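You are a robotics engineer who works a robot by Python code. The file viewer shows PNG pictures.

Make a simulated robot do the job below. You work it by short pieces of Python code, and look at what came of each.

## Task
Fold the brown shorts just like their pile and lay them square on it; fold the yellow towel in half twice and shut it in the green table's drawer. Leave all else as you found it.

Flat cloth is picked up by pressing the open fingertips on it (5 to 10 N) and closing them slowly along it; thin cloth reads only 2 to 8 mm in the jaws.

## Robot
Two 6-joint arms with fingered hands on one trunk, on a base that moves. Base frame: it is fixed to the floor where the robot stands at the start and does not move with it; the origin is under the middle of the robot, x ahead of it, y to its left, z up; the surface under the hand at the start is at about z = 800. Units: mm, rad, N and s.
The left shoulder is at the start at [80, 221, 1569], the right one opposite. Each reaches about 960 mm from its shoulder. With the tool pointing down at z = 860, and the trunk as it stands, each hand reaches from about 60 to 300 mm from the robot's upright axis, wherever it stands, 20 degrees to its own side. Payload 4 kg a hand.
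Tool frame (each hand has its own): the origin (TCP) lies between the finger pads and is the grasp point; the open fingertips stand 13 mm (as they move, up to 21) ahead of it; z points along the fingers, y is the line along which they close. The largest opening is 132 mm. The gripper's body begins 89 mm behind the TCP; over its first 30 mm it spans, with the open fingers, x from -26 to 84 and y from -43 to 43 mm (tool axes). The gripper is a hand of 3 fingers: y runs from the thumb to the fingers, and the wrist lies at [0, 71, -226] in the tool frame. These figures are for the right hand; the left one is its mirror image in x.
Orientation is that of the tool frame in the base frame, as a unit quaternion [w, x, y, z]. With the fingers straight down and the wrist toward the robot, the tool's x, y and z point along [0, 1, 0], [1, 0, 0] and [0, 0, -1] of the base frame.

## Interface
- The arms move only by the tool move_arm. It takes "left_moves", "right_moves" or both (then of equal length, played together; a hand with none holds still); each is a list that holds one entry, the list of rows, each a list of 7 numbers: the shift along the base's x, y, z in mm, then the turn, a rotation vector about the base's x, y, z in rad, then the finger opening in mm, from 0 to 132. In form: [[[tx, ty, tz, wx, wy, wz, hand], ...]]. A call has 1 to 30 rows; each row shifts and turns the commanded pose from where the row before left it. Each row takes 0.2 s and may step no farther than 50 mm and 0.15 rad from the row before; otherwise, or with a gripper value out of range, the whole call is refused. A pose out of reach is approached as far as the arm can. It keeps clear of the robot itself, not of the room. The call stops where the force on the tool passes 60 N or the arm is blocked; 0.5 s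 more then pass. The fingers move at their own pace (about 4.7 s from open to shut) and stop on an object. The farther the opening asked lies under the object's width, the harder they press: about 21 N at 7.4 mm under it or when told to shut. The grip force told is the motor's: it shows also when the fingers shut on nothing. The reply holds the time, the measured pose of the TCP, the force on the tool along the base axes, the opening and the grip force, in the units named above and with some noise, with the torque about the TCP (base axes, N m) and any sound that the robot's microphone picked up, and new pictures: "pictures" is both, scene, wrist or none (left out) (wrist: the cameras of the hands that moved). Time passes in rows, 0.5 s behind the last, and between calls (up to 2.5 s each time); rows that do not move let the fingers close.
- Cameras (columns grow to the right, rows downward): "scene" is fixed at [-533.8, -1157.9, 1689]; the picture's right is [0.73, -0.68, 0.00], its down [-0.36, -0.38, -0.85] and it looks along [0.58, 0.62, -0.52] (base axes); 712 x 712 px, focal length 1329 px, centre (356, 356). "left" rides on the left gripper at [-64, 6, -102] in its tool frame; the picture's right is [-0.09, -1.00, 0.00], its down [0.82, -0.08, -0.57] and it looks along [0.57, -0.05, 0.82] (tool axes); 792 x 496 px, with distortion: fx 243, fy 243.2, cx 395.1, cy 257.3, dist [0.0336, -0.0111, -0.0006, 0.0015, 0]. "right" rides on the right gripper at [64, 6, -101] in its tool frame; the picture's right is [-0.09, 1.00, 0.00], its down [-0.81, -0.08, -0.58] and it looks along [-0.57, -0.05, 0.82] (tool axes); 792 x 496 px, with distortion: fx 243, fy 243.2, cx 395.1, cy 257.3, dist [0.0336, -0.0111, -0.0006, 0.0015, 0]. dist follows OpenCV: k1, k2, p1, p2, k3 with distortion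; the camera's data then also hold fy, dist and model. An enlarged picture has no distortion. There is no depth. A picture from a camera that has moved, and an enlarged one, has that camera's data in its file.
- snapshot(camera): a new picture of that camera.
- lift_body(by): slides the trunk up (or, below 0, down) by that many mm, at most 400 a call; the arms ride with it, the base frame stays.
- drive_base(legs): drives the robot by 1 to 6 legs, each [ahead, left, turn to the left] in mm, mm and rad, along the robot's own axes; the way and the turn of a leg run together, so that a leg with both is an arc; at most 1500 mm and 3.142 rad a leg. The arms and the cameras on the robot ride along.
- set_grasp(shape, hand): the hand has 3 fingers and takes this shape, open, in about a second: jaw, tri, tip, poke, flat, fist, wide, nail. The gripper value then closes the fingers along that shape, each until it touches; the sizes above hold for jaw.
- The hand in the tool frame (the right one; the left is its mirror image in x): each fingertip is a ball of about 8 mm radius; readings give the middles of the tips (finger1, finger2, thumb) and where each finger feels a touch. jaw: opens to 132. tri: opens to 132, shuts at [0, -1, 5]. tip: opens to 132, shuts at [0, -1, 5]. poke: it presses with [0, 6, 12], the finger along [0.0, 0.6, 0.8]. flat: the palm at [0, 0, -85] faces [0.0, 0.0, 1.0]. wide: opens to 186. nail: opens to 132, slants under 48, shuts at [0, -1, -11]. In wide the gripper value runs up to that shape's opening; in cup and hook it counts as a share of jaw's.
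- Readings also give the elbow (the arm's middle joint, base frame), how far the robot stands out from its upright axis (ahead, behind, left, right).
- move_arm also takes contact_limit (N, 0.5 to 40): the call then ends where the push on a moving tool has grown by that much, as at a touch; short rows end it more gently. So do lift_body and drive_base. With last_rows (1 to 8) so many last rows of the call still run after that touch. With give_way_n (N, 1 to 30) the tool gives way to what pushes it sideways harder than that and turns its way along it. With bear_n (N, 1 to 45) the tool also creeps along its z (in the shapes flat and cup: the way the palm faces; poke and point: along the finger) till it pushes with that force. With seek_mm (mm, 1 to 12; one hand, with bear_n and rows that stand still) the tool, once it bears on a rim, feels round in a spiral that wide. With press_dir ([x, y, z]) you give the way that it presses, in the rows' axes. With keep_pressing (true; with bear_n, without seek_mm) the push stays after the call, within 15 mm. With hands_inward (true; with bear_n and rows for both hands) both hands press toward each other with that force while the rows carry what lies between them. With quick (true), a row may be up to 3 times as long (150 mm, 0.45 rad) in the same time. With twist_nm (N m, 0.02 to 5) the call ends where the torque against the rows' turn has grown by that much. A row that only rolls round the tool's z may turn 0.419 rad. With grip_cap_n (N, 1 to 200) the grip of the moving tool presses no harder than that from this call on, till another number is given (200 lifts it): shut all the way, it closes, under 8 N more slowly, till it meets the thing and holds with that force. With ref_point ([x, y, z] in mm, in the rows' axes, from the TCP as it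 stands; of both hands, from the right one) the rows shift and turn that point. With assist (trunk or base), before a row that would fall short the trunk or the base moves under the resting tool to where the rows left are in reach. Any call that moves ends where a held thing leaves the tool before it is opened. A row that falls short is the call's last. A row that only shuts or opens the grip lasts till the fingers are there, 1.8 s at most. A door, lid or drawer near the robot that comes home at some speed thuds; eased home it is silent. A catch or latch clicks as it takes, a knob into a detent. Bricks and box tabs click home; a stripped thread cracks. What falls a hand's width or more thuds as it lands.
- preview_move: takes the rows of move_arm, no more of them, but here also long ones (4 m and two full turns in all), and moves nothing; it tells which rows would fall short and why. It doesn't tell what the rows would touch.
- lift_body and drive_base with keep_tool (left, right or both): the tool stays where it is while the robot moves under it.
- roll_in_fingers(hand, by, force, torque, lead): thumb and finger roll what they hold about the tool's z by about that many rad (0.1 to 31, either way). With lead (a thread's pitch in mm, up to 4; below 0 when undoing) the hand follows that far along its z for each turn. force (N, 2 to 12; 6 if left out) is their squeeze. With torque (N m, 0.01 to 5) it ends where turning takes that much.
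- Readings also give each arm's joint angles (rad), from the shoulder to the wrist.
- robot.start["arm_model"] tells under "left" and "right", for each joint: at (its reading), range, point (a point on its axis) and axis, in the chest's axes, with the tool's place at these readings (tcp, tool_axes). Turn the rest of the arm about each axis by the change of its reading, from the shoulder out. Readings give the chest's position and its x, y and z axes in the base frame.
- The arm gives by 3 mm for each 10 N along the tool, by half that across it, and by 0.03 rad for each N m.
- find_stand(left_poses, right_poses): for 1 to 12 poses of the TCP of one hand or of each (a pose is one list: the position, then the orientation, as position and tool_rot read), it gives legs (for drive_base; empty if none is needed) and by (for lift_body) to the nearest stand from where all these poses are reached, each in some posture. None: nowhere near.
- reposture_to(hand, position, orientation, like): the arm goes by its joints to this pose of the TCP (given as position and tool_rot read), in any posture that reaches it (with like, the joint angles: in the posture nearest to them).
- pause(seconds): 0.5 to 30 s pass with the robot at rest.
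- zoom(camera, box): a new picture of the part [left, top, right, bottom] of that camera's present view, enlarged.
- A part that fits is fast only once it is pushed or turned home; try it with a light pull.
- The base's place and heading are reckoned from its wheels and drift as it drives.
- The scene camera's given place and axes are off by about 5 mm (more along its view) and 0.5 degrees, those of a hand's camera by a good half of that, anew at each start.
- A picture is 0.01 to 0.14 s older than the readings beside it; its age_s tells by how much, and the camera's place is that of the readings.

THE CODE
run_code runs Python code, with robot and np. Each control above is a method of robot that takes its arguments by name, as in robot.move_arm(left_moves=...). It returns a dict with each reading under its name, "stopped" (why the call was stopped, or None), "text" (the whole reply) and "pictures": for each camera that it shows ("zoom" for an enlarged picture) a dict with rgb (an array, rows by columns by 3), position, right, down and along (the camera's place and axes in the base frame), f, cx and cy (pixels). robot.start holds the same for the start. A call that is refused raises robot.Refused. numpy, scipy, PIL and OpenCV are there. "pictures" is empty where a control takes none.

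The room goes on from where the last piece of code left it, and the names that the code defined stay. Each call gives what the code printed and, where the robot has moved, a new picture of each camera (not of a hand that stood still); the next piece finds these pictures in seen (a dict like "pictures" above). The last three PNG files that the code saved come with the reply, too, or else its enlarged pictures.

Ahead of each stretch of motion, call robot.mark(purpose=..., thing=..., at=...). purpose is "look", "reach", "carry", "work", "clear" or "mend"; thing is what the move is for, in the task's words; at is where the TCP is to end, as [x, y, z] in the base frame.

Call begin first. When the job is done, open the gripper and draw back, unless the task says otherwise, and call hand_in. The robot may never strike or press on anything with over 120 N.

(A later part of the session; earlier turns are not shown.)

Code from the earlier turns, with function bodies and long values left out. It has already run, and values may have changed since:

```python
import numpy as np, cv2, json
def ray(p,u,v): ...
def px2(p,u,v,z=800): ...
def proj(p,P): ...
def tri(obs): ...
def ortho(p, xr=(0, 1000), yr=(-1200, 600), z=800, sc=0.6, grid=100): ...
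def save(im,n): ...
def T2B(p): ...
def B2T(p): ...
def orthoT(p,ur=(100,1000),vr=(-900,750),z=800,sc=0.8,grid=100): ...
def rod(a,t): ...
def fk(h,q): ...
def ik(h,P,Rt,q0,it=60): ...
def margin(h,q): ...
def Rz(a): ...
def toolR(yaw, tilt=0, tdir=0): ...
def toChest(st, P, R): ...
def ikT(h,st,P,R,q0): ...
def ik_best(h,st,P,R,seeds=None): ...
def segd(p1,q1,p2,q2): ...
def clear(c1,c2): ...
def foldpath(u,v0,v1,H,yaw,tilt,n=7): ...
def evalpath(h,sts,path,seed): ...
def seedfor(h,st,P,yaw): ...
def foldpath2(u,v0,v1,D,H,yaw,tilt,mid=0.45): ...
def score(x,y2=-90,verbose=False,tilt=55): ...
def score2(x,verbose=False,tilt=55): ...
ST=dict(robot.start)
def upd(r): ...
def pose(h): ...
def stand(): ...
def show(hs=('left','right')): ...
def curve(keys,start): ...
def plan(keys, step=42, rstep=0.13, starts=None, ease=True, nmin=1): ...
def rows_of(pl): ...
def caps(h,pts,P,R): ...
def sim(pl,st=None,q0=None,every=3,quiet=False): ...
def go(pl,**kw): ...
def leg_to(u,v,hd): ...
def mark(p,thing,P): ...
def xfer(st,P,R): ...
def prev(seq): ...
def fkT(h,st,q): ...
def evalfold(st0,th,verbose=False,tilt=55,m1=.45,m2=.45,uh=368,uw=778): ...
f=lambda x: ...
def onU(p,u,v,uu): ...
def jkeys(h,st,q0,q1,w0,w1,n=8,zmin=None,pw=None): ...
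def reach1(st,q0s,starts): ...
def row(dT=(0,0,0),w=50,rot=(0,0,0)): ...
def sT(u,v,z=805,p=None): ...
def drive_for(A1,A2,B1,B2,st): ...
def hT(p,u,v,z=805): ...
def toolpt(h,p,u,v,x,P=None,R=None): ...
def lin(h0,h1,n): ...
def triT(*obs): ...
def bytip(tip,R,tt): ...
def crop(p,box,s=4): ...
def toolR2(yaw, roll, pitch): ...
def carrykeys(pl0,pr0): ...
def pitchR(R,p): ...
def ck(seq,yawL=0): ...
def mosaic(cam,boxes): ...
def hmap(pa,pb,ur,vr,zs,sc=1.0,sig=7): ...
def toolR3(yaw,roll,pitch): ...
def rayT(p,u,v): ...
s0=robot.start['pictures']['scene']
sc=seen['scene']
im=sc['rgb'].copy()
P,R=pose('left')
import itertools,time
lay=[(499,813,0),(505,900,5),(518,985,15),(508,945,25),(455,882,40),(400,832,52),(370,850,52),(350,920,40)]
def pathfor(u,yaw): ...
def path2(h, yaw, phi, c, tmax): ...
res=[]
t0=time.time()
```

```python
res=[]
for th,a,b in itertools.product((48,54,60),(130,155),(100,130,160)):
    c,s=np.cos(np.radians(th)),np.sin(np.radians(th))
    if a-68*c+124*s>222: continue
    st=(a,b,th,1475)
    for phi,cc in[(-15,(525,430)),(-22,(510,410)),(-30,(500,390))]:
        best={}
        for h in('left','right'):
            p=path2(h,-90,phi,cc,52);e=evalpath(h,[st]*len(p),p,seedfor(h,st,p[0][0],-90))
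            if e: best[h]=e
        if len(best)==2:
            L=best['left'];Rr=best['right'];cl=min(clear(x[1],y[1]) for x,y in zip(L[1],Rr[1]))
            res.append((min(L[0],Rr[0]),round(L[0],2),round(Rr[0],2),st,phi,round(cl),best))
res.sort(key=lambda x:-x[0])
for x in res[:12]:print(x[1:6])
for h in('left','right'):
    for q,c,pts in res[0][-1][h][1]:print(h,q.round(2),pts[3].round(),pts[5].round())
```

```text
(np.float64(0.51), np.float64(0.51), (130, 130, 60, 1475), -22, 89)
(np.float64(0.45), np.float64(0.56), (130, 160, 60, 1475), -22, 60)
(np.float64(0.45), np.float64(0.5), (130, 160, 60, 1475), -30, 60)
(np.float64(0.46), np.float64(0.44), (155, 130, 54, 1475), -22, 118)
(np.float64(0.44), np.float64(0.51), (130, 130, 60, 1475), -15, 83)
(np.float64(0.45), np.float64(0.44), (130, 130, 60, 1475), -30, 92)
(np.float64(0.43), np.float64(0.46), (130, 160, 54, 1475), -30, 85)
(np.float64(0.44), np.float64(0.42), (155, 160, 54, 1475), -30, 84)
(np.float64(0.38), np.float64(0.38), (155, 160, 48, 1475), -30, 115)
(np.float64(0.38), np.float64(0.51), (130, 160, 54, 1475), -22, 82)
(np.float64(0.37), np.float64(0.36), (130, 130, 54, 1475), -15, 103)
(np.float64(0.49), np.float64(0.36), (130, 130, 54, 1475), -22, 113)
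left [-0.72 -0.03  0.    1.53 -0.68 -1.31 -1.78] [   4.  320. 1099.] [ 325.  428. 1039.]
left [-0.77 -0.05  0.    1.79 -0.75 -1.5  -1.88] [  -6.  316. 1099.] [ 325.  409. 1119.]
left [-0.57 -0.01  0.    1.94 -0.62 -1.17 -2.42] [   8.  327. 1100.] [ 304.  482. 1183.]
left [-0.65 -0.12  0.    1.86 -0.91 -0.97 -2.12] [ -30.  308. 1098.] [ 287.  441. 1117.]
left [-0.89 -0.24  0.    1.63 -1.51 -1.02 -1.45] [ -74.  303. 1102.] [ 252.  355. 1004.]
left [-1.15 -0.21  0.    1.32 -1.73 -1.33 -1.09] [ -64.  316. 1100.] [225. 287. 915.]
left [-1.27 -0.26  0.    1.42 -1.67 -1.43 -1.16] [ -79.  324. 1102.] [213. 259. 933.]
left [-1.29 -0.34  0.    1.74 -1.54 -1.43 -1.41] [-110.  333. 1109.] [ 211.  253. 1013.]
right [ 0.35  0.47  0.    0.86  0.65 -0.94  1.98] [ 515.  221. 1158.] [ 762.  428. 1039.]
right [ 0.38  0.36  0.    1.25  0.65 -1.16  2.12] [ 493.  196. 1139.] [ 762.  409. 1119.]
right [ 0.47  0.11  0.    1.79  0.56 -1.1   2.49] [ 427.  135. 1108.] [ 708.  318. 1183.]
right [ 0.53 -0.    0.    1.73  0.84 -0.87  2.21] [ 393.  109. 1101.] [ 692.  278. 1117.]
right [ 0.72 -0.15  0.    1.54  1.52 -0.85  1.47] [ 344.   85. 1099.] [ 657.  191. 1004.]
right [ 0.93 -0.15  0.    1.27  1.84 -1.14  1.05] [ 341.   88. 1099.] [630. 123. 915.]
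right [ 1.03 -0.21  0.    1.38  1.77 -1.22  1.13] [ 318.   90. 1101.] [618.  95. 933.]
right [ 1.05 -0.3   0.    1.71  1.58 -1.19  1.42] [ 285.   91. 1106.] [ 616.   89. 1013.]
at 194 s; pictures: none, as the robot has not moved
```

```python
mark('reach','yellow towel',np.array([760,499,900.]))
r=upd(robot.drive_base(legs=[leg_to(145,130,55)]));show()
z=robot.zoom(camera='scene',box=[590,500,712,712])['pictures']['zoom'];save(z['rgb'],'a.png')
```

```text
t 197.8 stopped None stand [ 150.8  125.8   52.9 1475.2]
left P [458.2 470.5 983.4] y [-0.95  0.3   0.03] z [ 0.18  0.66 -0.73] w 51.4 g 0.1 F [-2.9 -1.1  0.7] q [-0.87 -0.14  0.    1.97 -0.33 -0.94  2.55] 
   tips [[-12.2, 33.5, 4.3], [11.4, 33.8, 5.2], [-0.6, -35.8, 3.7]]
right P [701.  410.3 998. ] y [ 0.95 -0.32  0.05] z [ 0.27  0.67 -0.69] w 50.4 g 0.1 F [ 0.5 -1.5  0.2] q [ 0.43 -0.    0.    1.85  0.99 -1.74  0.73] 
   tips [[12.2, 33.2, 5.1], [-11.6, 33.8, 5.1], [-0.3, -34.1, 3.8]]
at 198 s; pictures: scene, right, left, a.png
```

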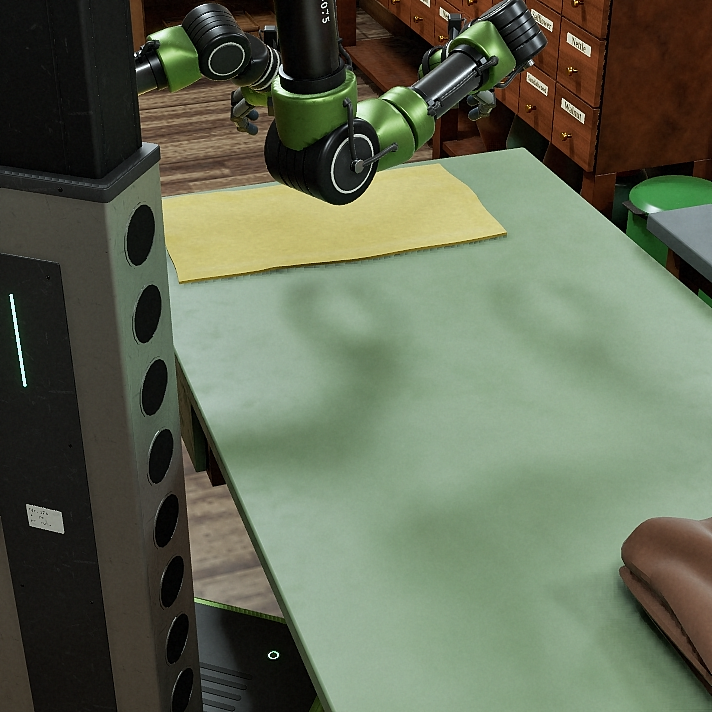

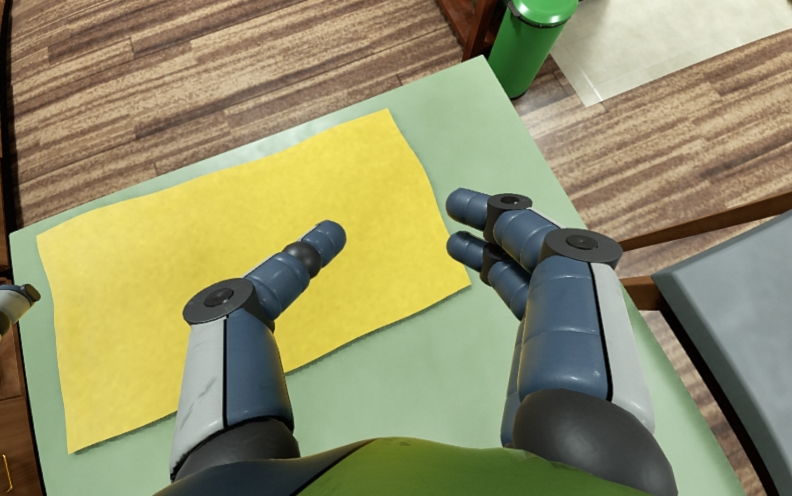

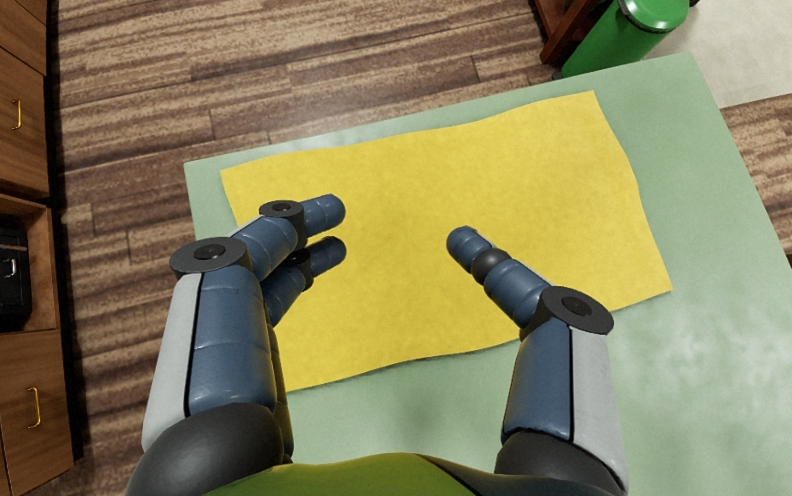

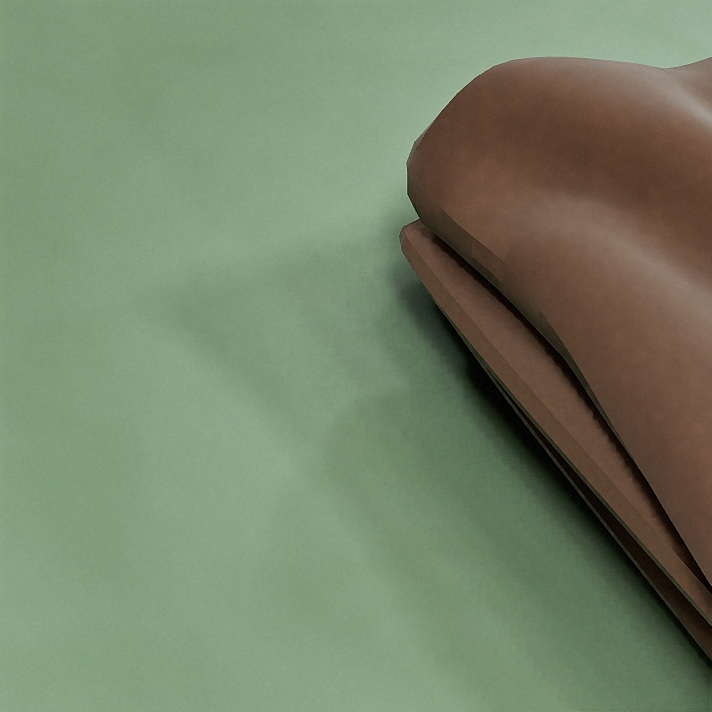

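```python
pl_,pr_=seen['left'],seen['right']
save(np.hstack([orthoT(p,(220,860),(300,700),805,1.4,50) for p in(pl_,pr_)]),'a.png')
print('NL',triT((pl_,220,171),(pr_,37,237)),'FL',triT((pl_,594,91),(pr_,388,109)),'FR',triT((pl_,671,290),(pr_,470,284)))
def towel_pts(p,z=805):
    hsv=cv2.cvtColor(np.ascontiguousarray(p['rgb']),cv2.COLOR_RGB2HSV)
    m=((hsv[...,0]>18)&(hsv[...,0]<36)&(hsv[...,1]>110)&(hsv[...,2]>120)).astype(np.uint8)
    m=cv2.morphologyEx(m,cv2.MORPH_OPEN,np.ones((3,3),np.uint8))
    cs,_=cv2.findContours(m,cv2.RETR_EXTERNAL,cv2.CHAIN_APPROX_NONE);c=max(cs,key=cv2.contourArea)[:,0]
    return np.array([hT(p,a,b,z) for a,b in c[::2]])
for p in(pl_,pr_):
    Q=towel_pts(p)
    print([ (u0,Q[abs(Q[:,0]-u0)<4][:,1].min().round(),Q[abs(Q[:,0]-u0)<4][:,1].max().round()) for u0 in(310,330,400,480,545,620,700,760,780)])
    print([ (v0,Q[abs(Q[:,1]-v0)<4][:,0].min().round(),Q[abs(Q[:,1]-v0)<4][:,0].max().round()) for v0 in(380,440,500,560,620)])
```

```text
NL (array([279.1, 649.9, 801.9]), array([3.4, 3.4])) FL (array([784.8, 648. , 805.7]), array([1.6, 1.6])) FR (array([783.9, 372.9, 805.8]), array([1.8, 1.8]))
[(310, np.float64(369.0), np.float64(647.0)), (330, np.float64(368.0), np.float64(649.0)), (400, np.float64(367.0), np.float64(648.0)), (480, np.float64(366.0), np.float64(644.0)), (545, np.float64(360.0), np.float64(643.0)), (620, np.float64(445.0), np.float64(641.0)), (700, np.float64(367.0), np.float64(649.0)), (760, np.float64(371.0), np.float64(648.0)), (780, np.float64(372.0), np.float64(646.0))]
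[(380, np.float64(312.0), np.float64(786.0)), (440, np.float64(311.0), np.float64(786.0)), (500, np.float64(398.0), np.float64(792.0)), (560, np.float64(420.0), np.float64(791.0)), (620, np.float64(282.0), np.float64(782.0))]
[(310, np.float64(378.0), np.float64(654.0)), (330, np.float64(377.0), np.float64(657.0)), (400, np.float64(374.0), np.float64(656.0)), (480, np.float64(501.0), np.float64(651.0)), (545, np.float64(365.0), np.float64(650.0)), (620, np.float64(369.0), np.float64(646.0)), (700, np.float64(368.0), np.float64(654.0)), (760, np.float64(372.0), np.float64(652.0)), (780, np.float64(374.0), np.float64(653.0))]
[(380, np.float64(284.0), np.float64(786.0)), (440, np.float64(288.0), np.float64(786.0)), (500, np.float64(289.0), np.float64(792.0)), (560, np.float64(294.0), np.float64(794.0)), (620, np.float64(285.0), np.float64(785.0))]
at 198 s; pictures: a.png
```

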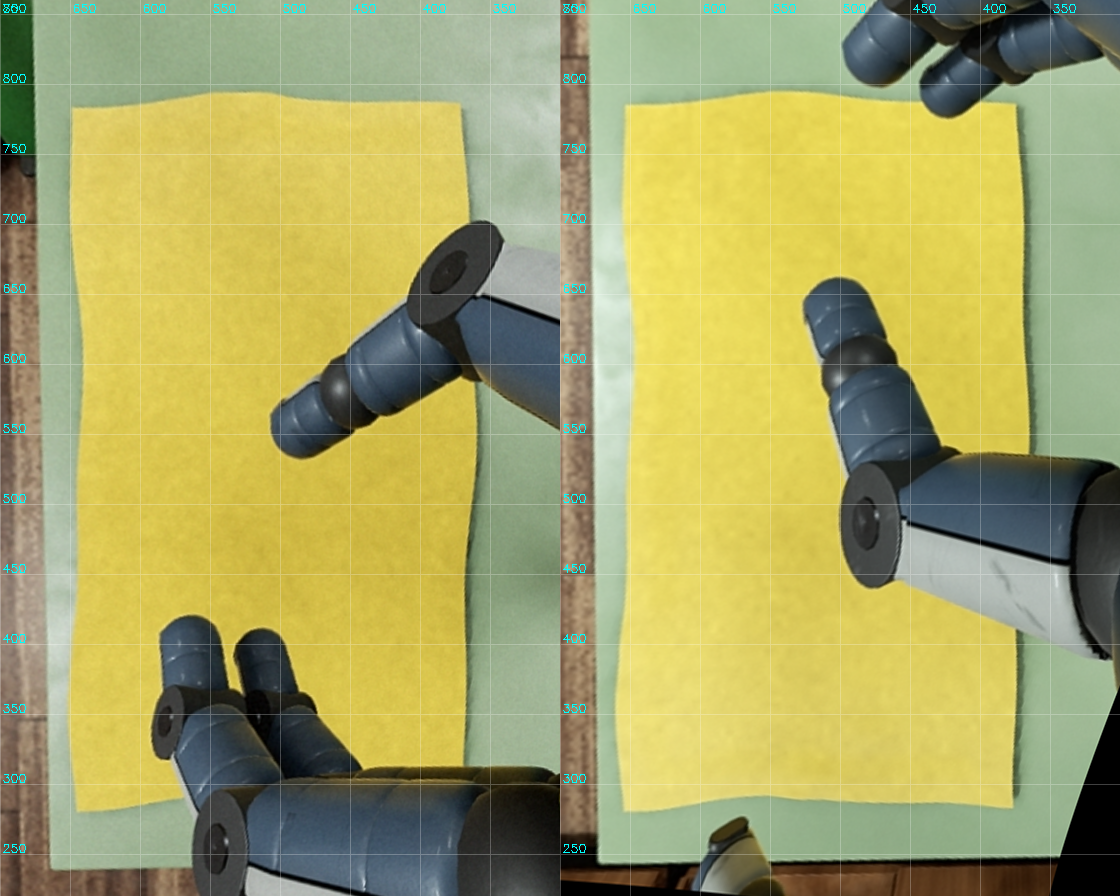

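```python
st=stand();Rt=toolR(-90)
PA={'left':np.array([334,509,865.]),'right':np.array([747,512,865.])}
keys={}
for h in('left','right'):
    q1,e,_=ikT(h,st,PA[h]+[0,0,25],Rt,seedfor(h,st,PA[h],-90));print(h,q1.round(2),e)
    keys[h]=jkeys(h,st,ST[h+'_joint angles'],q1,51,62,n=10,zmin=890,pw=[1,1.6,1,1.6,1,1,1])+[(PA[h],Rt,62)]
pl=plan(keys,step=40,rstep=0.146);q=sim(pl,every=3)
print(len(pl['left']))
```

```text
left [-0.57 -0.13  0.    1.86 -0.65 -1.48 -1.94] 5.411432060892331e-06
right [ 0.13  0.43  0.    1.14  0.53 -1.1   2.24] 8.670458432652203e-06
0  l [458. 471. 983.] q[-0.87 -0.13  1.96 -0.34 -0.94  2.55] e0.000 el1098 wr1150 r [701. 410. 998.] q[ 0.43  0.    1.84  0.99 -1.74  0.73] e0.000 el1101 wr1158 cl 141
3  l [ 456.  504. 1006.] q[-0.84 -0.13  1.97 -0.35 -0.98  2.19] e0.000 el1098 wr1152 r [706. 411. 990.] q[ 0.41  0.01  1.84  0.96 -1.69  0.85] e0.000 el1101 wr1158 cl 150
6  l [ 461.  531. 1032.] q[-0.81 -0.13  1.97 -0.38 -1.03  1.76] e0.000 el1098 wr1150 r [713. 413. 977.] q[ 0.38  0.02  1.81  0.91 -1.63  1.  ] e0.000 el1102 wr1155 cl 158
9  l [ 474.  544. 1052.] q[-0.79 -0.13  1.96 -0.41 -1.09  1.33] e0.000 el1098 wr1149 r [721. 417. 963.] q[ 0.35  0.05  1.77  0.87 -1.56  1.14] e0.000 el1103 wr1151 cl 149
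12  l [ 490.  544. 1056.] q[-0.76 -0.13  1.95 -0.45 -1.13  0.91] e0.000 el1098 wr1144 r [728. 423. 950.] q[ 0.32  0.08  1.71  0.82 -1.5   1.28] e0.000 el1105 wr1146 cl 148
15  l [ 503.  537. 1049.] q[-0.73 -0.13  1.94 -0.47 -1.19  0.48] e0.000 el1098 wr1142 r [734. 430. 937.] q[ 0.29  0.12  1.65  0.78 -1.44  1.43] e0.000 el1108 wr1140 cl 163
18  l [ 505.  525. 1025.] q[-0.7  -0.14  1.93 -0.5  -1.24  0.04] e0.000 el1099 wr1139 r [739. 440. 925.] q[ 0.26  0.17  1.58  0.74 -1.38  1.57] e0.000 el1113 wr1135 cl 167
21  l [496. 514. 991.] q[-0.67 -0.13  1.91 -0.54 -1.29 -0.39] e0.000 el1098 wr1134 r [743. 451. 915.] q[ 0.23  0.22  1.49  0.69 -1.32  1.72] e0.000 el1118 wr1129 cl 176
24  l [469. 505. 952.] q[-0.65 -0.13  1.9  -0.57 -1.34 -0.82] e0.000 el1098 wr1130 r [746. 465. 905.] q[ 0.2   0.27  1.41  0.65 -1.26  1.86] e0.000 el1125 wr1124 cl 188
27  l [426. 502. 919.] q[-0.61 -0.13  1.88 -0.6  -1.39 -1.25] e0.000 el1098 wr1125 r [747. 482. 898.] q[ 0.17  0.33  1.31  0.6  -1.2   2.01] e0.000 el1134 wr1120 cl 189
30  l [364. 505. 898.] q[-0.58 -0.14  1.89 -0.63 -1.45 -1.69] e0.000 el1099 wr1121 r [747. 502. 893.] q[ 0.14  0.4   1.2   0.56 -1.13  2.15] e0.000 el1145 wr1117 cl 192
33  l [334. 509. 865.] q[-0.57 -0.13  1.79 -0.66 -1.42 -1.9 ] e0.000 el1098 wr1091 r [747. 512. 865.] q[ 0.13  0.45  1.05  0.55 -1.03  2.19] e0.000 el1154 wr1091 cl 192
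rows 33 err 0.000 margin 0.27 clear 141 maxdq 0.16
34
at 198 s; pictures: none, as the robot has not moved
```

```python
mark('reach','yellow towel',np.array([747,512,815.]))
r=go({h:pl[h][:31] for h in pl});show()
save(np.hstack([orthoT(seen[h],ur,(330,700),805,1.6,50) for h,ur in(('left',(230,530)),('right',(560,860)))]),'a.png')
for h,us in(('left',(300,334,370)),('right',(710,747,775))):
    Q=towel_pts(seen[h]);print(h,[(u0,float(Q[abs(Q[:,0]-u0)<4][:,1].min().round()),float(Q[abs(Q[:,0]-u0)<4][:,1].max().round())) for u0 in us if (abs(Q[:,0]-u0)<4).any()])
```

```text
t 204.5 stopped None stand [ 150.8  125.9   52.9 1475.2]
left P [363.5 506.1 898.1] y [ 0.16 -0.99  0.04] z [ 0.2  -0.   -0.98] w 59.8 g 0.1 F [-0.1 -0.7  0.6] q [-0.58 -0.15  0.    1.9  -0.62 -1.44 -1.7 ] 
   tips [[-12.7, 37.7, 5.1], [11.6, 37.7, 4.7], [-0.3, -39.4, 3.7]]
right P [746.  502.6 893. ] y [ 0.07 -1.   -0.01] z [ 0.03  0.01 -1.  ] w 60.3 g 0.0 F [ 0.4 -1.2  0.6] q [ 0.14  0.39  0.    1.22  0.55 -1.14  2.16] 
   tips [[11.6, 38.1, 5.0], [-11.4, 37.8, 4.5], [0.3, -39.2, 3.7]]
left [(300, 573.0, 646.0), (334, 368.0, 650.0), (370, 367.0, 650.0)]
right [(710, 369.0, 654.0), (747, 371.0, 653.0), (775, 374.0, 653.0)]
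at 204 s; pictures: scene, right, left, a.png
```

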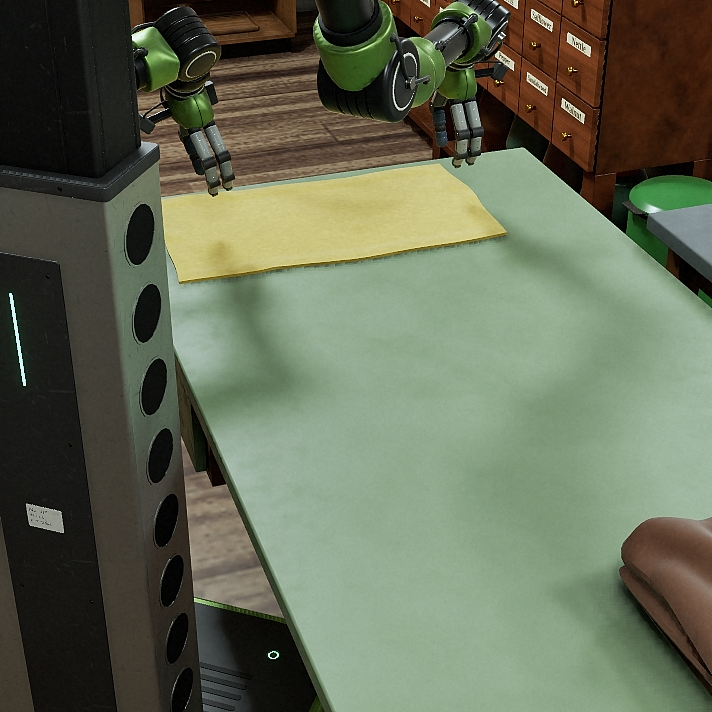

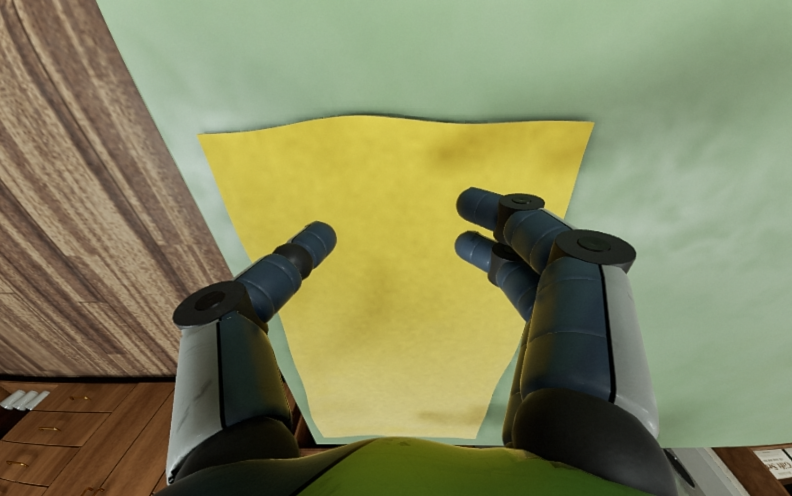

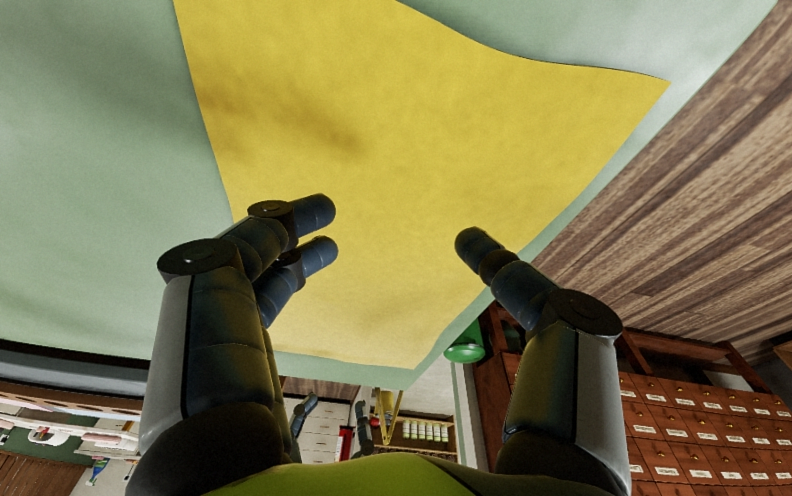

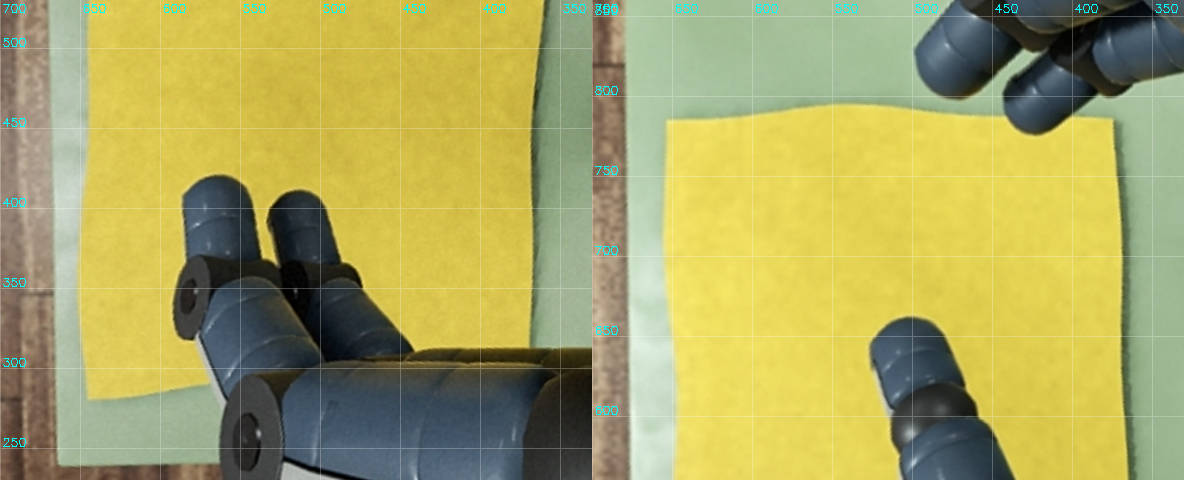

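```python
save(np.hstack([orthoT(seen[h],ur,(330,700),805,1.6,50) for h,ur in(('left',(230,530)),('right',(560,860)))]),'a.png')
for h,us in(('left',(300,320,334,350,370)),('right',(710,747,775))):
    Q=towel_pts(seen[h]);print(h,[(u0,float(Q[abs(Q[:,0]-u0)<4][:,1].min().round()),float(Q[abs(Q[:,0]-u0)<4][:,1].max().round())) for u0 in us if (abs(Q[:,0]-u0)<4).any()])
print(triT((pl_,220,171),(seen['left'],670,81)),triT((pr_,388,109),(seen['right'],198,134)),triT((pr_,470,284),(seen['right'],594,122)))
```

```text
left [(300, 411.0, 645.0), (320, 368.0, 647.0), (334, 368.0, 648.0), (350, 367.0, 649.0), (370, 366.0, 647.0)]
right [(710, 422.0, 645.0), (747, 368.0, 645.0), (775, 370.0, 644.0)]
(array([278.4, 646.6, 799.9]), array([0.6, 0.6])) (array([785.9, 647. , 804.6]), array([3.1, 3.1])) (array([786.3, 373.5, 806.9]), array([2.4, 2.4]))
at 204 s; pictures: a.png
```

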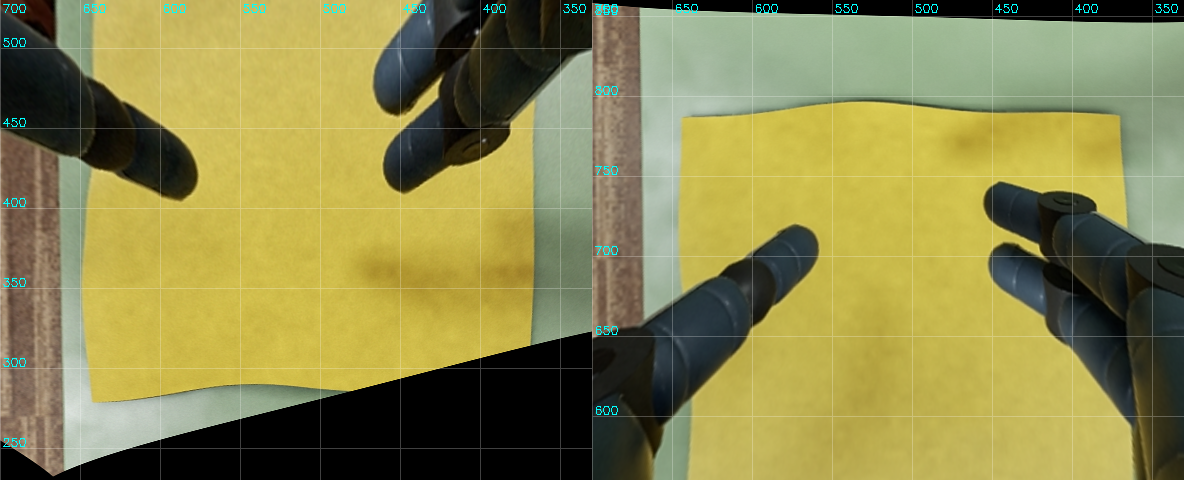

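```python
Rt=toolR(-90,1,90)
PG={'left':np.array([332,507.3,821.]),'right':np.array([750,506.5,821.])}
keys={h:[(PG[h]+[0,0,35]+(pose(h)[0]-PG[h])*[.25,.25,0],Rt,60),(PG[h],Rt,60)] for h in PG}
pl=plan(keys,step=16);sim(pl,quiet=True)
r=go(pl);show()
mark('work','yellow towel',PG['right']+[0,0,-5])
rows=[row((0,0,0),60)]*4+[row((0,0,0),max(0,60-4.5*(i+1))) for i in range(14)]+[row((0,0,0),0)]*3
r=upd(robot.move_arm(left_moves=[rows],right_moves=[rows],bear_n=7,grip_cap_n=14));show()
```

```text
rows 7 err 0.000 margin 0.56 clear 193 maxdq 0.07
t 207.2 stopped None stand [ 150.8  125.9   52.9 1475.2]
left P [333.8 507.2 820.4] y [-0.   -1.    0.02] z [ 0.   -0.02 -1.  ] w 59.8 g 0.2 F [-0.4  0.1  0.2] q [-0.57 -0.13  0.    1.66 -0.66 -1.31 -1.83] 
   tips [[-12.7, 37.7, 5.1], [11.6, 37.7, 4.7], [-0.3, -39.4, 3.7]]
right P [750.5 506.6 821.2] y [ 0.   -1.    0.02] z [ 0.01 -0.02 -1.  ] w 60.3 g 0.0 F [-0.   0.1  1. ] q [ 0.13  0.48  0.    0.87  0.58 -0.92  2.1 ] 
   tips [[11.6, 38.1, 5.0], [-11.4, 37.8, 4.5], [0.3, -39.2, 3.7]]
t 216.6 stopped None stand [ 150.8  125.9   52.9 1475.3]
left P [333.6 506.2 814.8] y [-0.   -1.    0.02] z [ 0.01 -0.02 -1.  ] w 11.4 g 14.0 F [ 0.3 -2.2  6.9] q [-0.57 -0.12  0.    1.64 -0.66 -1.3  -1.82] 
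   tips [[-11.4, 10.3, 2.6], [11.7, 9.6, 3.9], [0.2, -8.9, 1.8]]
right P [750.8 506.5 814.4] y [ 0.   -1.    0.02] z [ 0.01 -0.02 -1.  ] w 14.1 g 13.9 F [-1.  -1.7  6.8] q [ 0.13  0.5   0.    0.82  0.6  -0.89  2.08] 
   tips [[12.1, 10.3, 3.5], [-12.3, 9.9, 3.3], [0.0, -9.6, 1.6]]
at 217 s; pictures: scene, right, left
```

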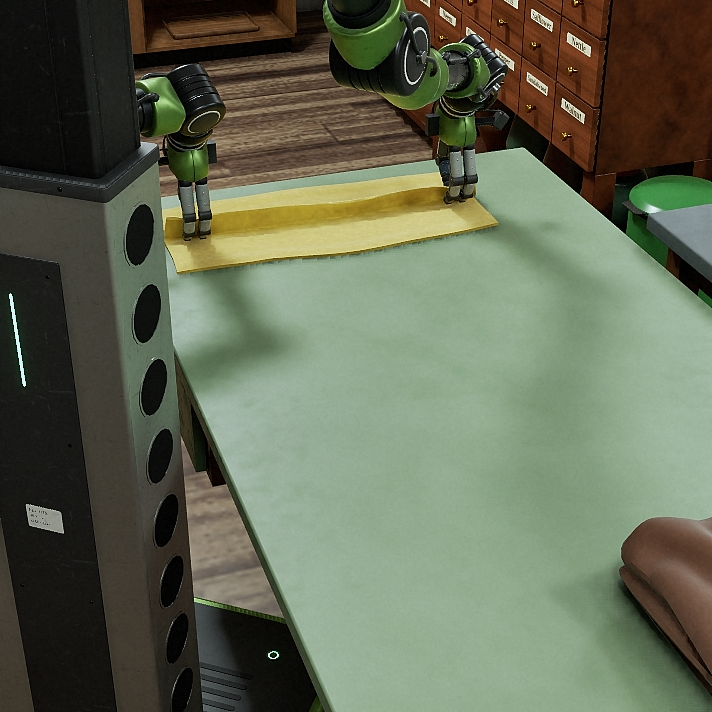

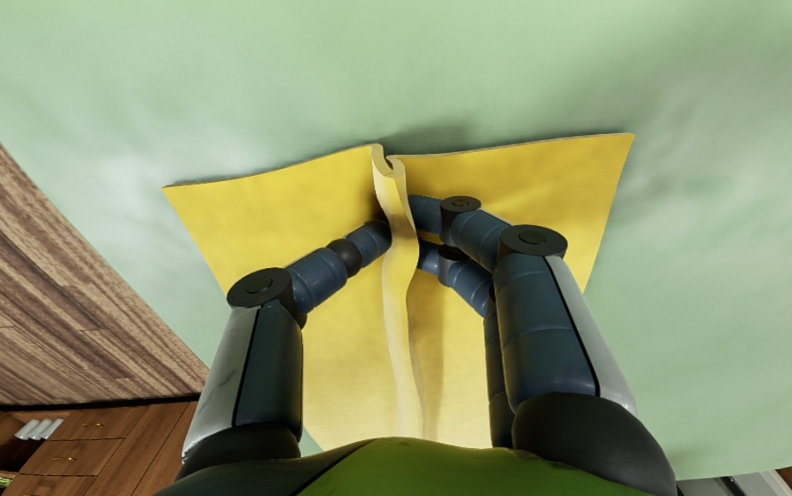

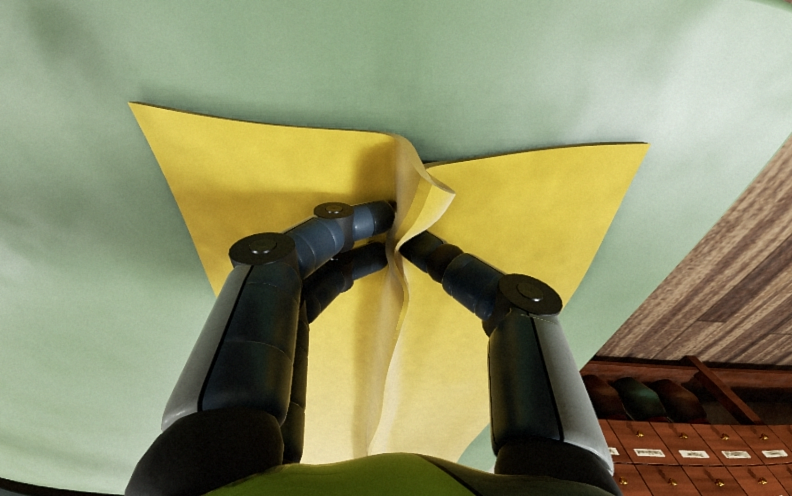

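```python
for h,c in(('left',[(129,102),(649,143)]),('right',[(163,187),(633,133)])):
    print(h,[hT(seen[h],*x,805).round(1) for x in c],pose(h)[0].round(1))
save(np.hstack([orthoT(seen[h],ur,(330,700),805,1.6,50) for h,ur in(('left',(230,530)),('right',(560,860)))]),'a.png')
```

```text
left [array([284.9, 398.9]), array([280.6, 604.1])] [333.6 506.2 814.8]
right [array([786.4, 609. ]), array([789. , 406.1])] [750.8 506.5 814.4]
at 217 s; pictures: a.png
```

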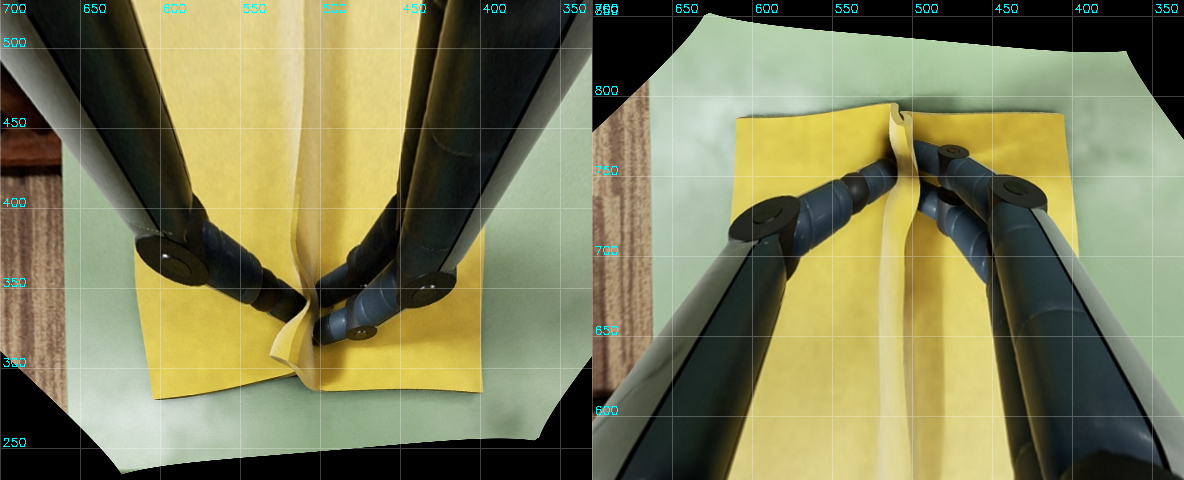

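```python
phi=-22;cc=np.array([528,408,0.]);half=(pose('right')[0][0]-pose('left')[0][0])/2+1.5
def kp(h,c,ph,t,w=0):
    sg=-1 if h=='left' else 1;e=np.array([np.cos(np.radians(ph)),np.sin(np.radians(ph)),0])
    return (np.array(c,float)+sg*half*e,toolR(-90+ph,t,-90+ph),w)
nn=np.array([-np.sin(np.radians(phi)),np.cos(np.radians(phi)),0])
c0=(pose('right')[0]+pose('left')[0])/2
up=[(c0+[0,0,40],0,0),(c0+[4,0,105],-3,3),([560,510,960],-13,9),(cc+112*nn+[0,0,958],phi,17)]
dn=[(cc+d*nn+[0,0,z],phi,t) for d,z,t in[(98,922,26),(62,880,38),(25,847,48),(0,830,52)]]
S={h:(*pose(h),0) for h in('left','right')}
pl=plan({h:[kp(h,*k) for k in up+dn] for h in S},step=20,rstep=.09,starts=S);q=sim(pl,every=2)
```

```text
0  l [334. 506. 815.] q[-0.57 -0.12  1.64 -0.66 -1.3  -1.81] e0.000 el1098 wr1042 r [751. 507. 814.] q[ 0.13  0.51  0.8   0.6  -0.88  2.07] e0.000 el1166 wr1041 cl 211
2  l [332. 506. 844.] q[-0.58 -0.14  1.73 -0.66 -1.37 -1.86] e0.000 el1099 wr1070 r [752. 506. 844.] q[ 0.14  0.46  0.96  0.58 -0.97  2.14] e0.000 el1158 wr1070 cl 200
4  l [333. 509. 883.] q[-0.59 -0.14  1.85 -0.67 -1.44 -1.93] e0.000 el1099 wr1107 r [754. 504. 883.] q[ 0.15  0.42  1.14  0.55 -1.07  2.22] e0.000 el1149 wr1107 cl 192
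6  l [337. 518. 922.] q[-0.58 -0.13  1.94 -0.69 -1.48 -2.03] e0.000 el1099 wr1143 r [756. 495. 922.] q[ 0.17  0.37  1.31  0.54 -1.15  2.29] e0.000 el1141 wr1143 cl 197
8  l [347. 541. 952.] q[-0.55 -0.11  1.99 -0.69 -1.43 -2.17] e0.000 el1098 wr1167 r [762. 476. 952.] q[ 0.21  0.31  1.48  0.53 -1.16  2.39] e0.000 el1130 wr1167 cl 218
10  l [365. 574. 960.] q[-0.51 -0.1   1.97 -0.68 -1.26 -2.27] e0.000 el1098 wr1166 r [765. 450. 960.] q[ 0.26  0.2   1.62  0.54 -1.08  2.45] e0.000 el1117 wr1165 cl 248
12  l [375. 589. 952.] q[-0.51 -0.14  1.94 -0.76 -1.06 -2.25] e0.000 el1099 wr1141 r [764. 429. 952.] q[ 0.31  0.09  1.7   0.63 -0.92  2.42] e0.000 el1106 wr1141 cl 258
14  l [369. 574. 916.] q[-0.6  -0.22  1.85 -1.04 -0.96 -1.94] e0.000 el1101 wr1083 r [758. 417. 916.] q[ 0.36 -0.    1.63  0.91 -0.75  2.12] e0.000 el1101 wr1083 cl 243
16  l [359. 550. 886.] q[-0.74 -0.27  1.73 -1.35 -0.99 -1.59] e0.000 el1104 wr1027 r [748. 393. 886.] q[ 0.44 -0.09  1.56  1.31 -0.71  1.7 ] e0.000 el1099 wr1027 cl 222
18  l [348. 524. 859.] q[-0.9  -0.29  1.57 -1.58 -1.15 -1.31] e0.000 el1105 wr973 r [738. 366. 859.] q[ 0.54 -0.13  1.44  1.68 -0.8   1.31] e0.000 el1099 wr973 cl 206
20  l [336. 495. 835.] q[-1.07 -0.26  1.39 -1.68 -1.36 -1.12] e0.000 el1103 wr924 r [726. 337. 835.] q[ 0.65 -0.14  1.29  1.89 -0.98  1.05] e0.000 el1099 wr924 cl 201
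21  l [333. 487. 830.] q[-1.11 -0.25  1.34 -1.69 -1.41 -1.09] e0.000 el1102 wr913 r [723. 329. 830.] q[ 0.68 -0.14  1.25  1.92 -1.04  1.  ] e0.000 el1099 wr913 cl 201
rows 21 err 0.000 margin 0.52 clear 192 maxdq 0.22
at 217 s; pictures: none, as the robot has not moved
```

```python
pl=plan({h:[kp(h,*k) for k in up] for h in S},step=17,rstep=.08,starts=S)
mark('work','yellow towel',kp('right',*up[-1])[0])
r=go(pl);show()
z=robot.zoom(camera='scene',box=[140,30,560,300])['pictures']['zoom'];save(z['rgb'],'a.png')
```

```text
t 219.9 stopped None stand [ 150.8  125.9   52.9 1475.2]
left P [375.3 590.8 954.9] y [-0.36 -0.89 -0.29] z [ 0.11  0.27 -0.96] w 9.8 g 13.9 F [-0.2 -1.5  0.5] q [-0.49 -0.11  0.    1.95 -0.7  -1.1  -2.31] 
   tips [[-12.3, 8.5, 3.1], [11.7, 9.6, 3.9], [0.2, -8.9, 1.8]]
right P [764.3 432.6 954.5] y [-0.36 -0.89 -0.29] z [ 0.11  0.27 -0.96] w 11.0 g 14.7 F [-1.1  0.4  0.4] q [ 0.29  0.11  0.    1.7   0.56 -0.97  2.48] 
   tips [[12.3, 10.2, 4.2], [-11.3, 9.6, 3.3], [-0.2, -9.7, 2.3]]
at 221 s; pictures: scene, right, left, a.png
```

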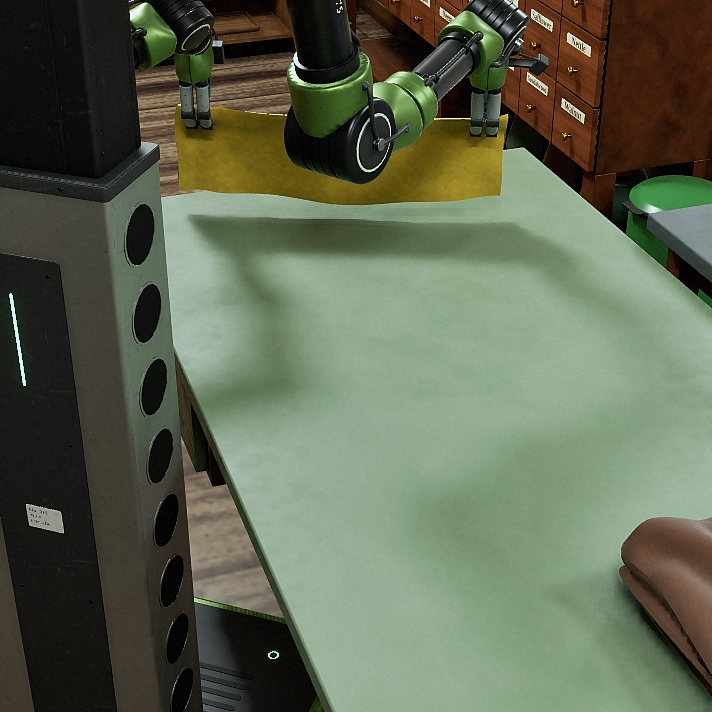

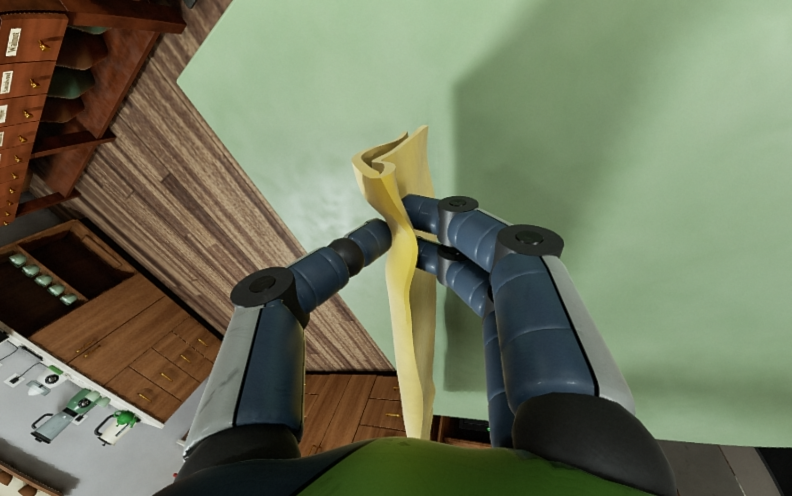

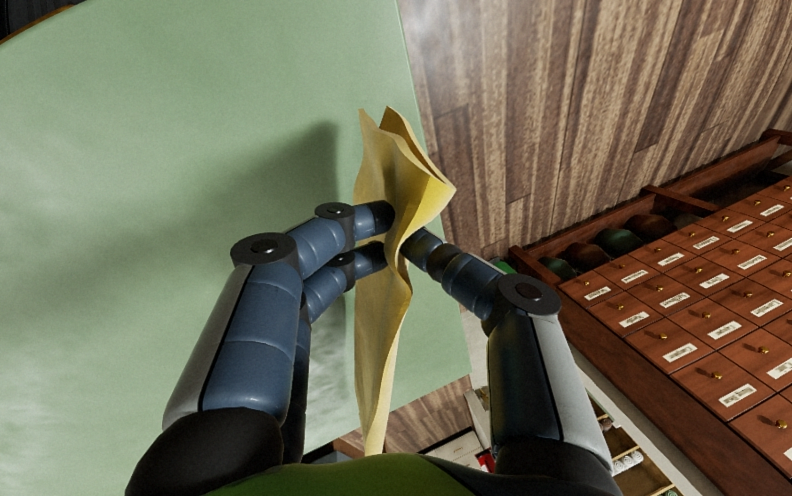

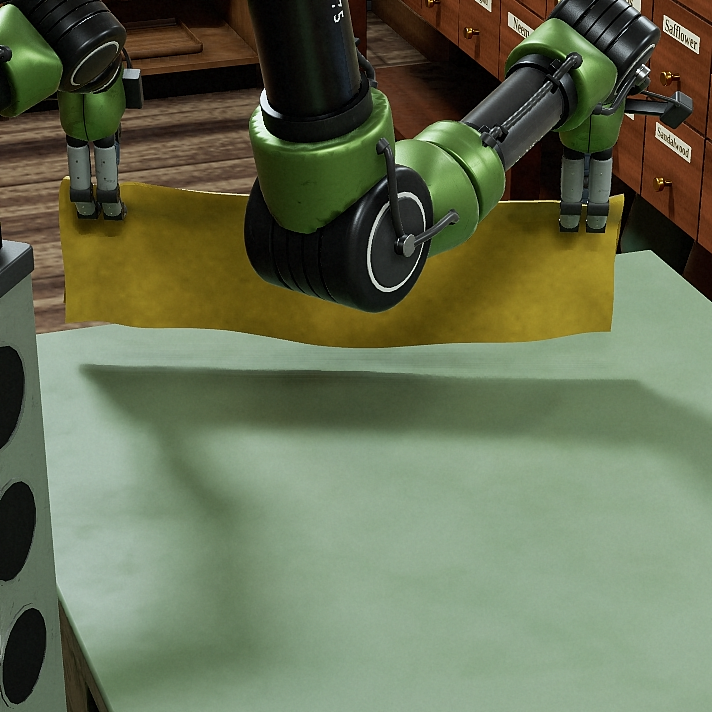

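```python
dn=[(cc+d*nn+[0,0,z],phi,t) for d,z,t in[(103,926,25),(76,898,34),(44,867,43),(16,842,50),(0,830,53)]]
S={h:(*pose(h),0) for h in('left','right')}
pl=plan({h:[kp(h,*k) for k in dn] for h in S},step=13,rstep=.07,starts=S);sim(pl,quiet=True)
mark('work','yellow towel',kp('right',*dn[-1])[0])
r=go(pl);show()
z=robot.zoom(camera='scene',box=[140,100,560,370])['pictures']['zoom'];save(z['rgb'],'a.png')
```

```text
rows 15 err 0.000 margin 0.53 clear 201 maxdq 0.14
t 225.3 stopped None stand [ 150.8  125.9   52.9 1475.2]
left P [333.2 487.3 830.5] y [-0.22 -0.56 -0.8 ] z [ 0.3   0.74 -0.6 ] w 9.4 g 14.0 F [-2.2 -2.3  1.4] q [-1.11 -0.24  0.    1.33 -1.71 -1.42 -1.07] 
   tips [[-12.3, 8.5, 3.1], [12.1, 8.9, 3.9], [0.1, -10.4, 2.2]]
right P [722.8 329.8 830.6] y [-0.22 -0.56 -0.8 ] z [ 0.3   0.74 -0.6 ] w 9.6 g 13.6 F [-0.5 -0.  -0.6] q [ 0.69 -0.14  0.    1.24  1.94 -1.05  0.98] 
   tips [[12.3, 8.9, 3.1], [-11.9, 9.3, 3.4], [-0.2, -9.7, 2.3]]
at 225 s; pictures: scene, right, left, a.png
```

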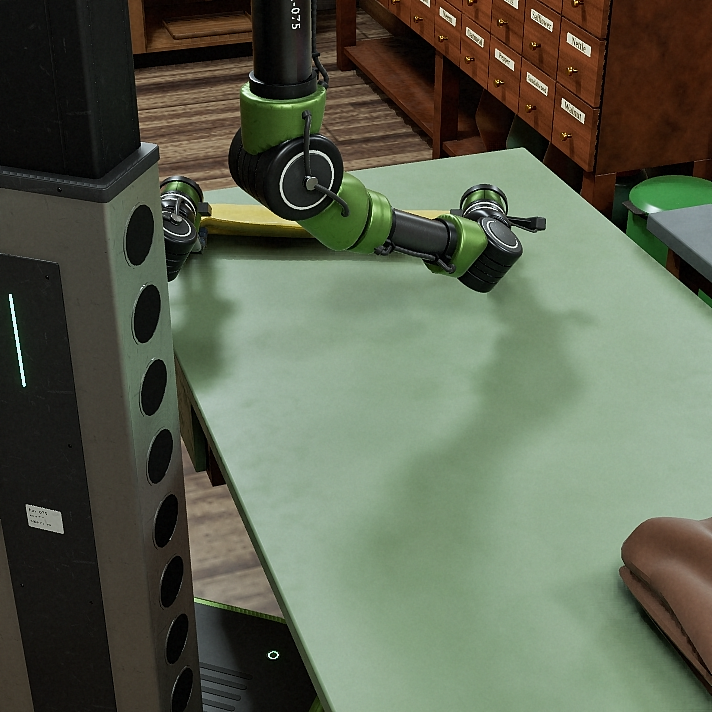

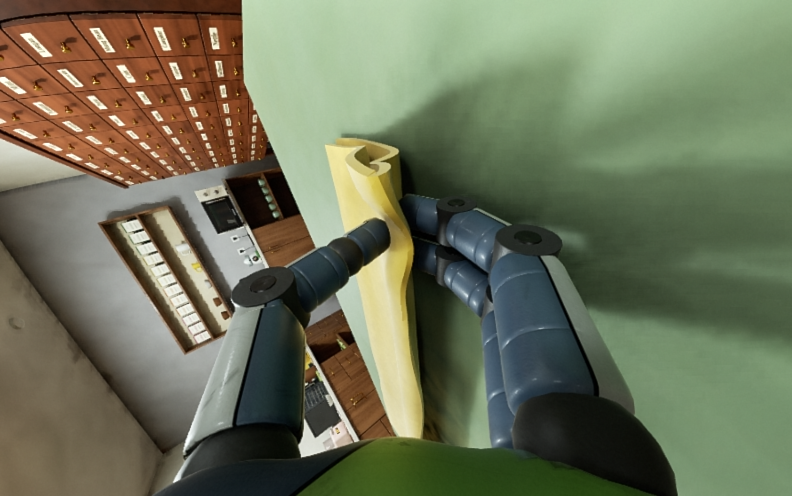

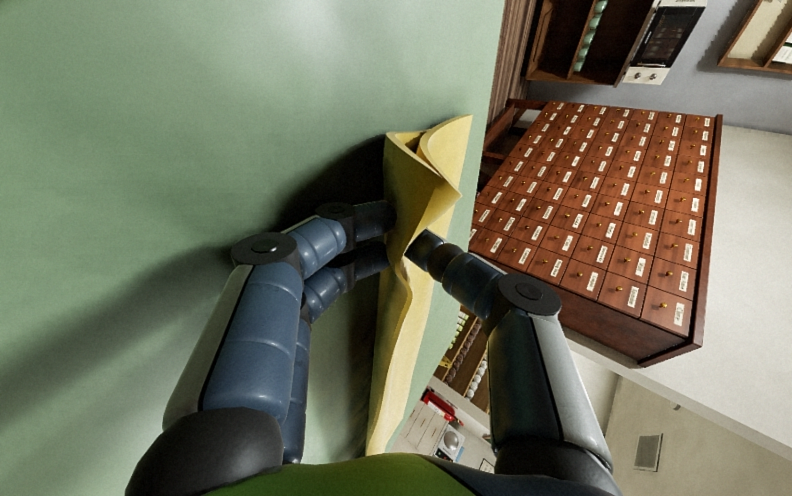

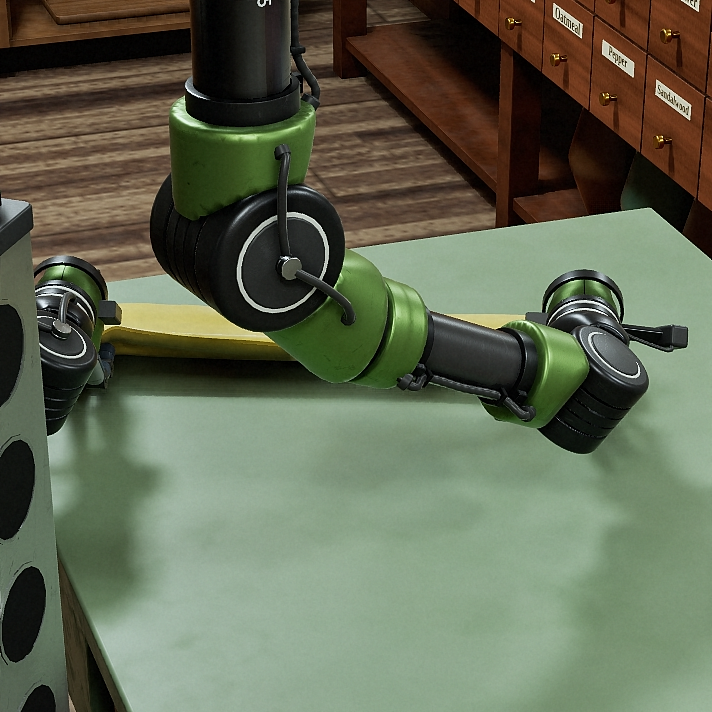

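```python
mark('clear','yellow towel',pose('right')[0]-60*nn+[0,0,12])
seq=[(-1,1.5,15),(-2,2,21),(-3,2,27),(-6,1.5,32),(-10,0.5,34),(-13,0.5,34),(-14,1,34),(-10,4,34)]
rows=[row(nn*d+[0,0,dz],w) for d,dz,w in seq]
r=upd(robot.move_arm(left_moves=[rows],right_moves=[rows]));show()
z=robot.zoom(camera='scene',box=[140,100,560,370])['pictures']['zoom'];save(z['rgb'],'a.png')
```

```text
t 227.6 stopped None stand [ 150.8  125.9   52.9 1475.2]
left P [310.3 432.8 843.6] y [-0.22 -0.56 -0.8 ] z [ 0.3   0.74 -0.6 ] w 34.4 g 0.0 F [-3.5 -1.6  1.6] q [-1.37 -0.27  0.    1.4  -1.59 -1.65 -1.13] 
   tips [[-11.8, 24.9, 4.7], [11.8, 25.1, 4.6], [-0.5, -25.8, 4.5]]
right P [700.7 274.9 843.2] y [-0.22 -0.56 -0.8 ] z [ 0.3   0.74 -0.6 ] w 33.9 g 0.1 F [ 1.2 -1.3 -0.3] q [ 0.89 -0.24  0.    1.37  1.81 -1.21  1.07] 
   tips [[12.0, 25.1, 5.4], [-11.7, 24.6, 4.6], [0.7, -26.0, 4.6]]
at 228 s; pictures: scene, right, left, a.png
```

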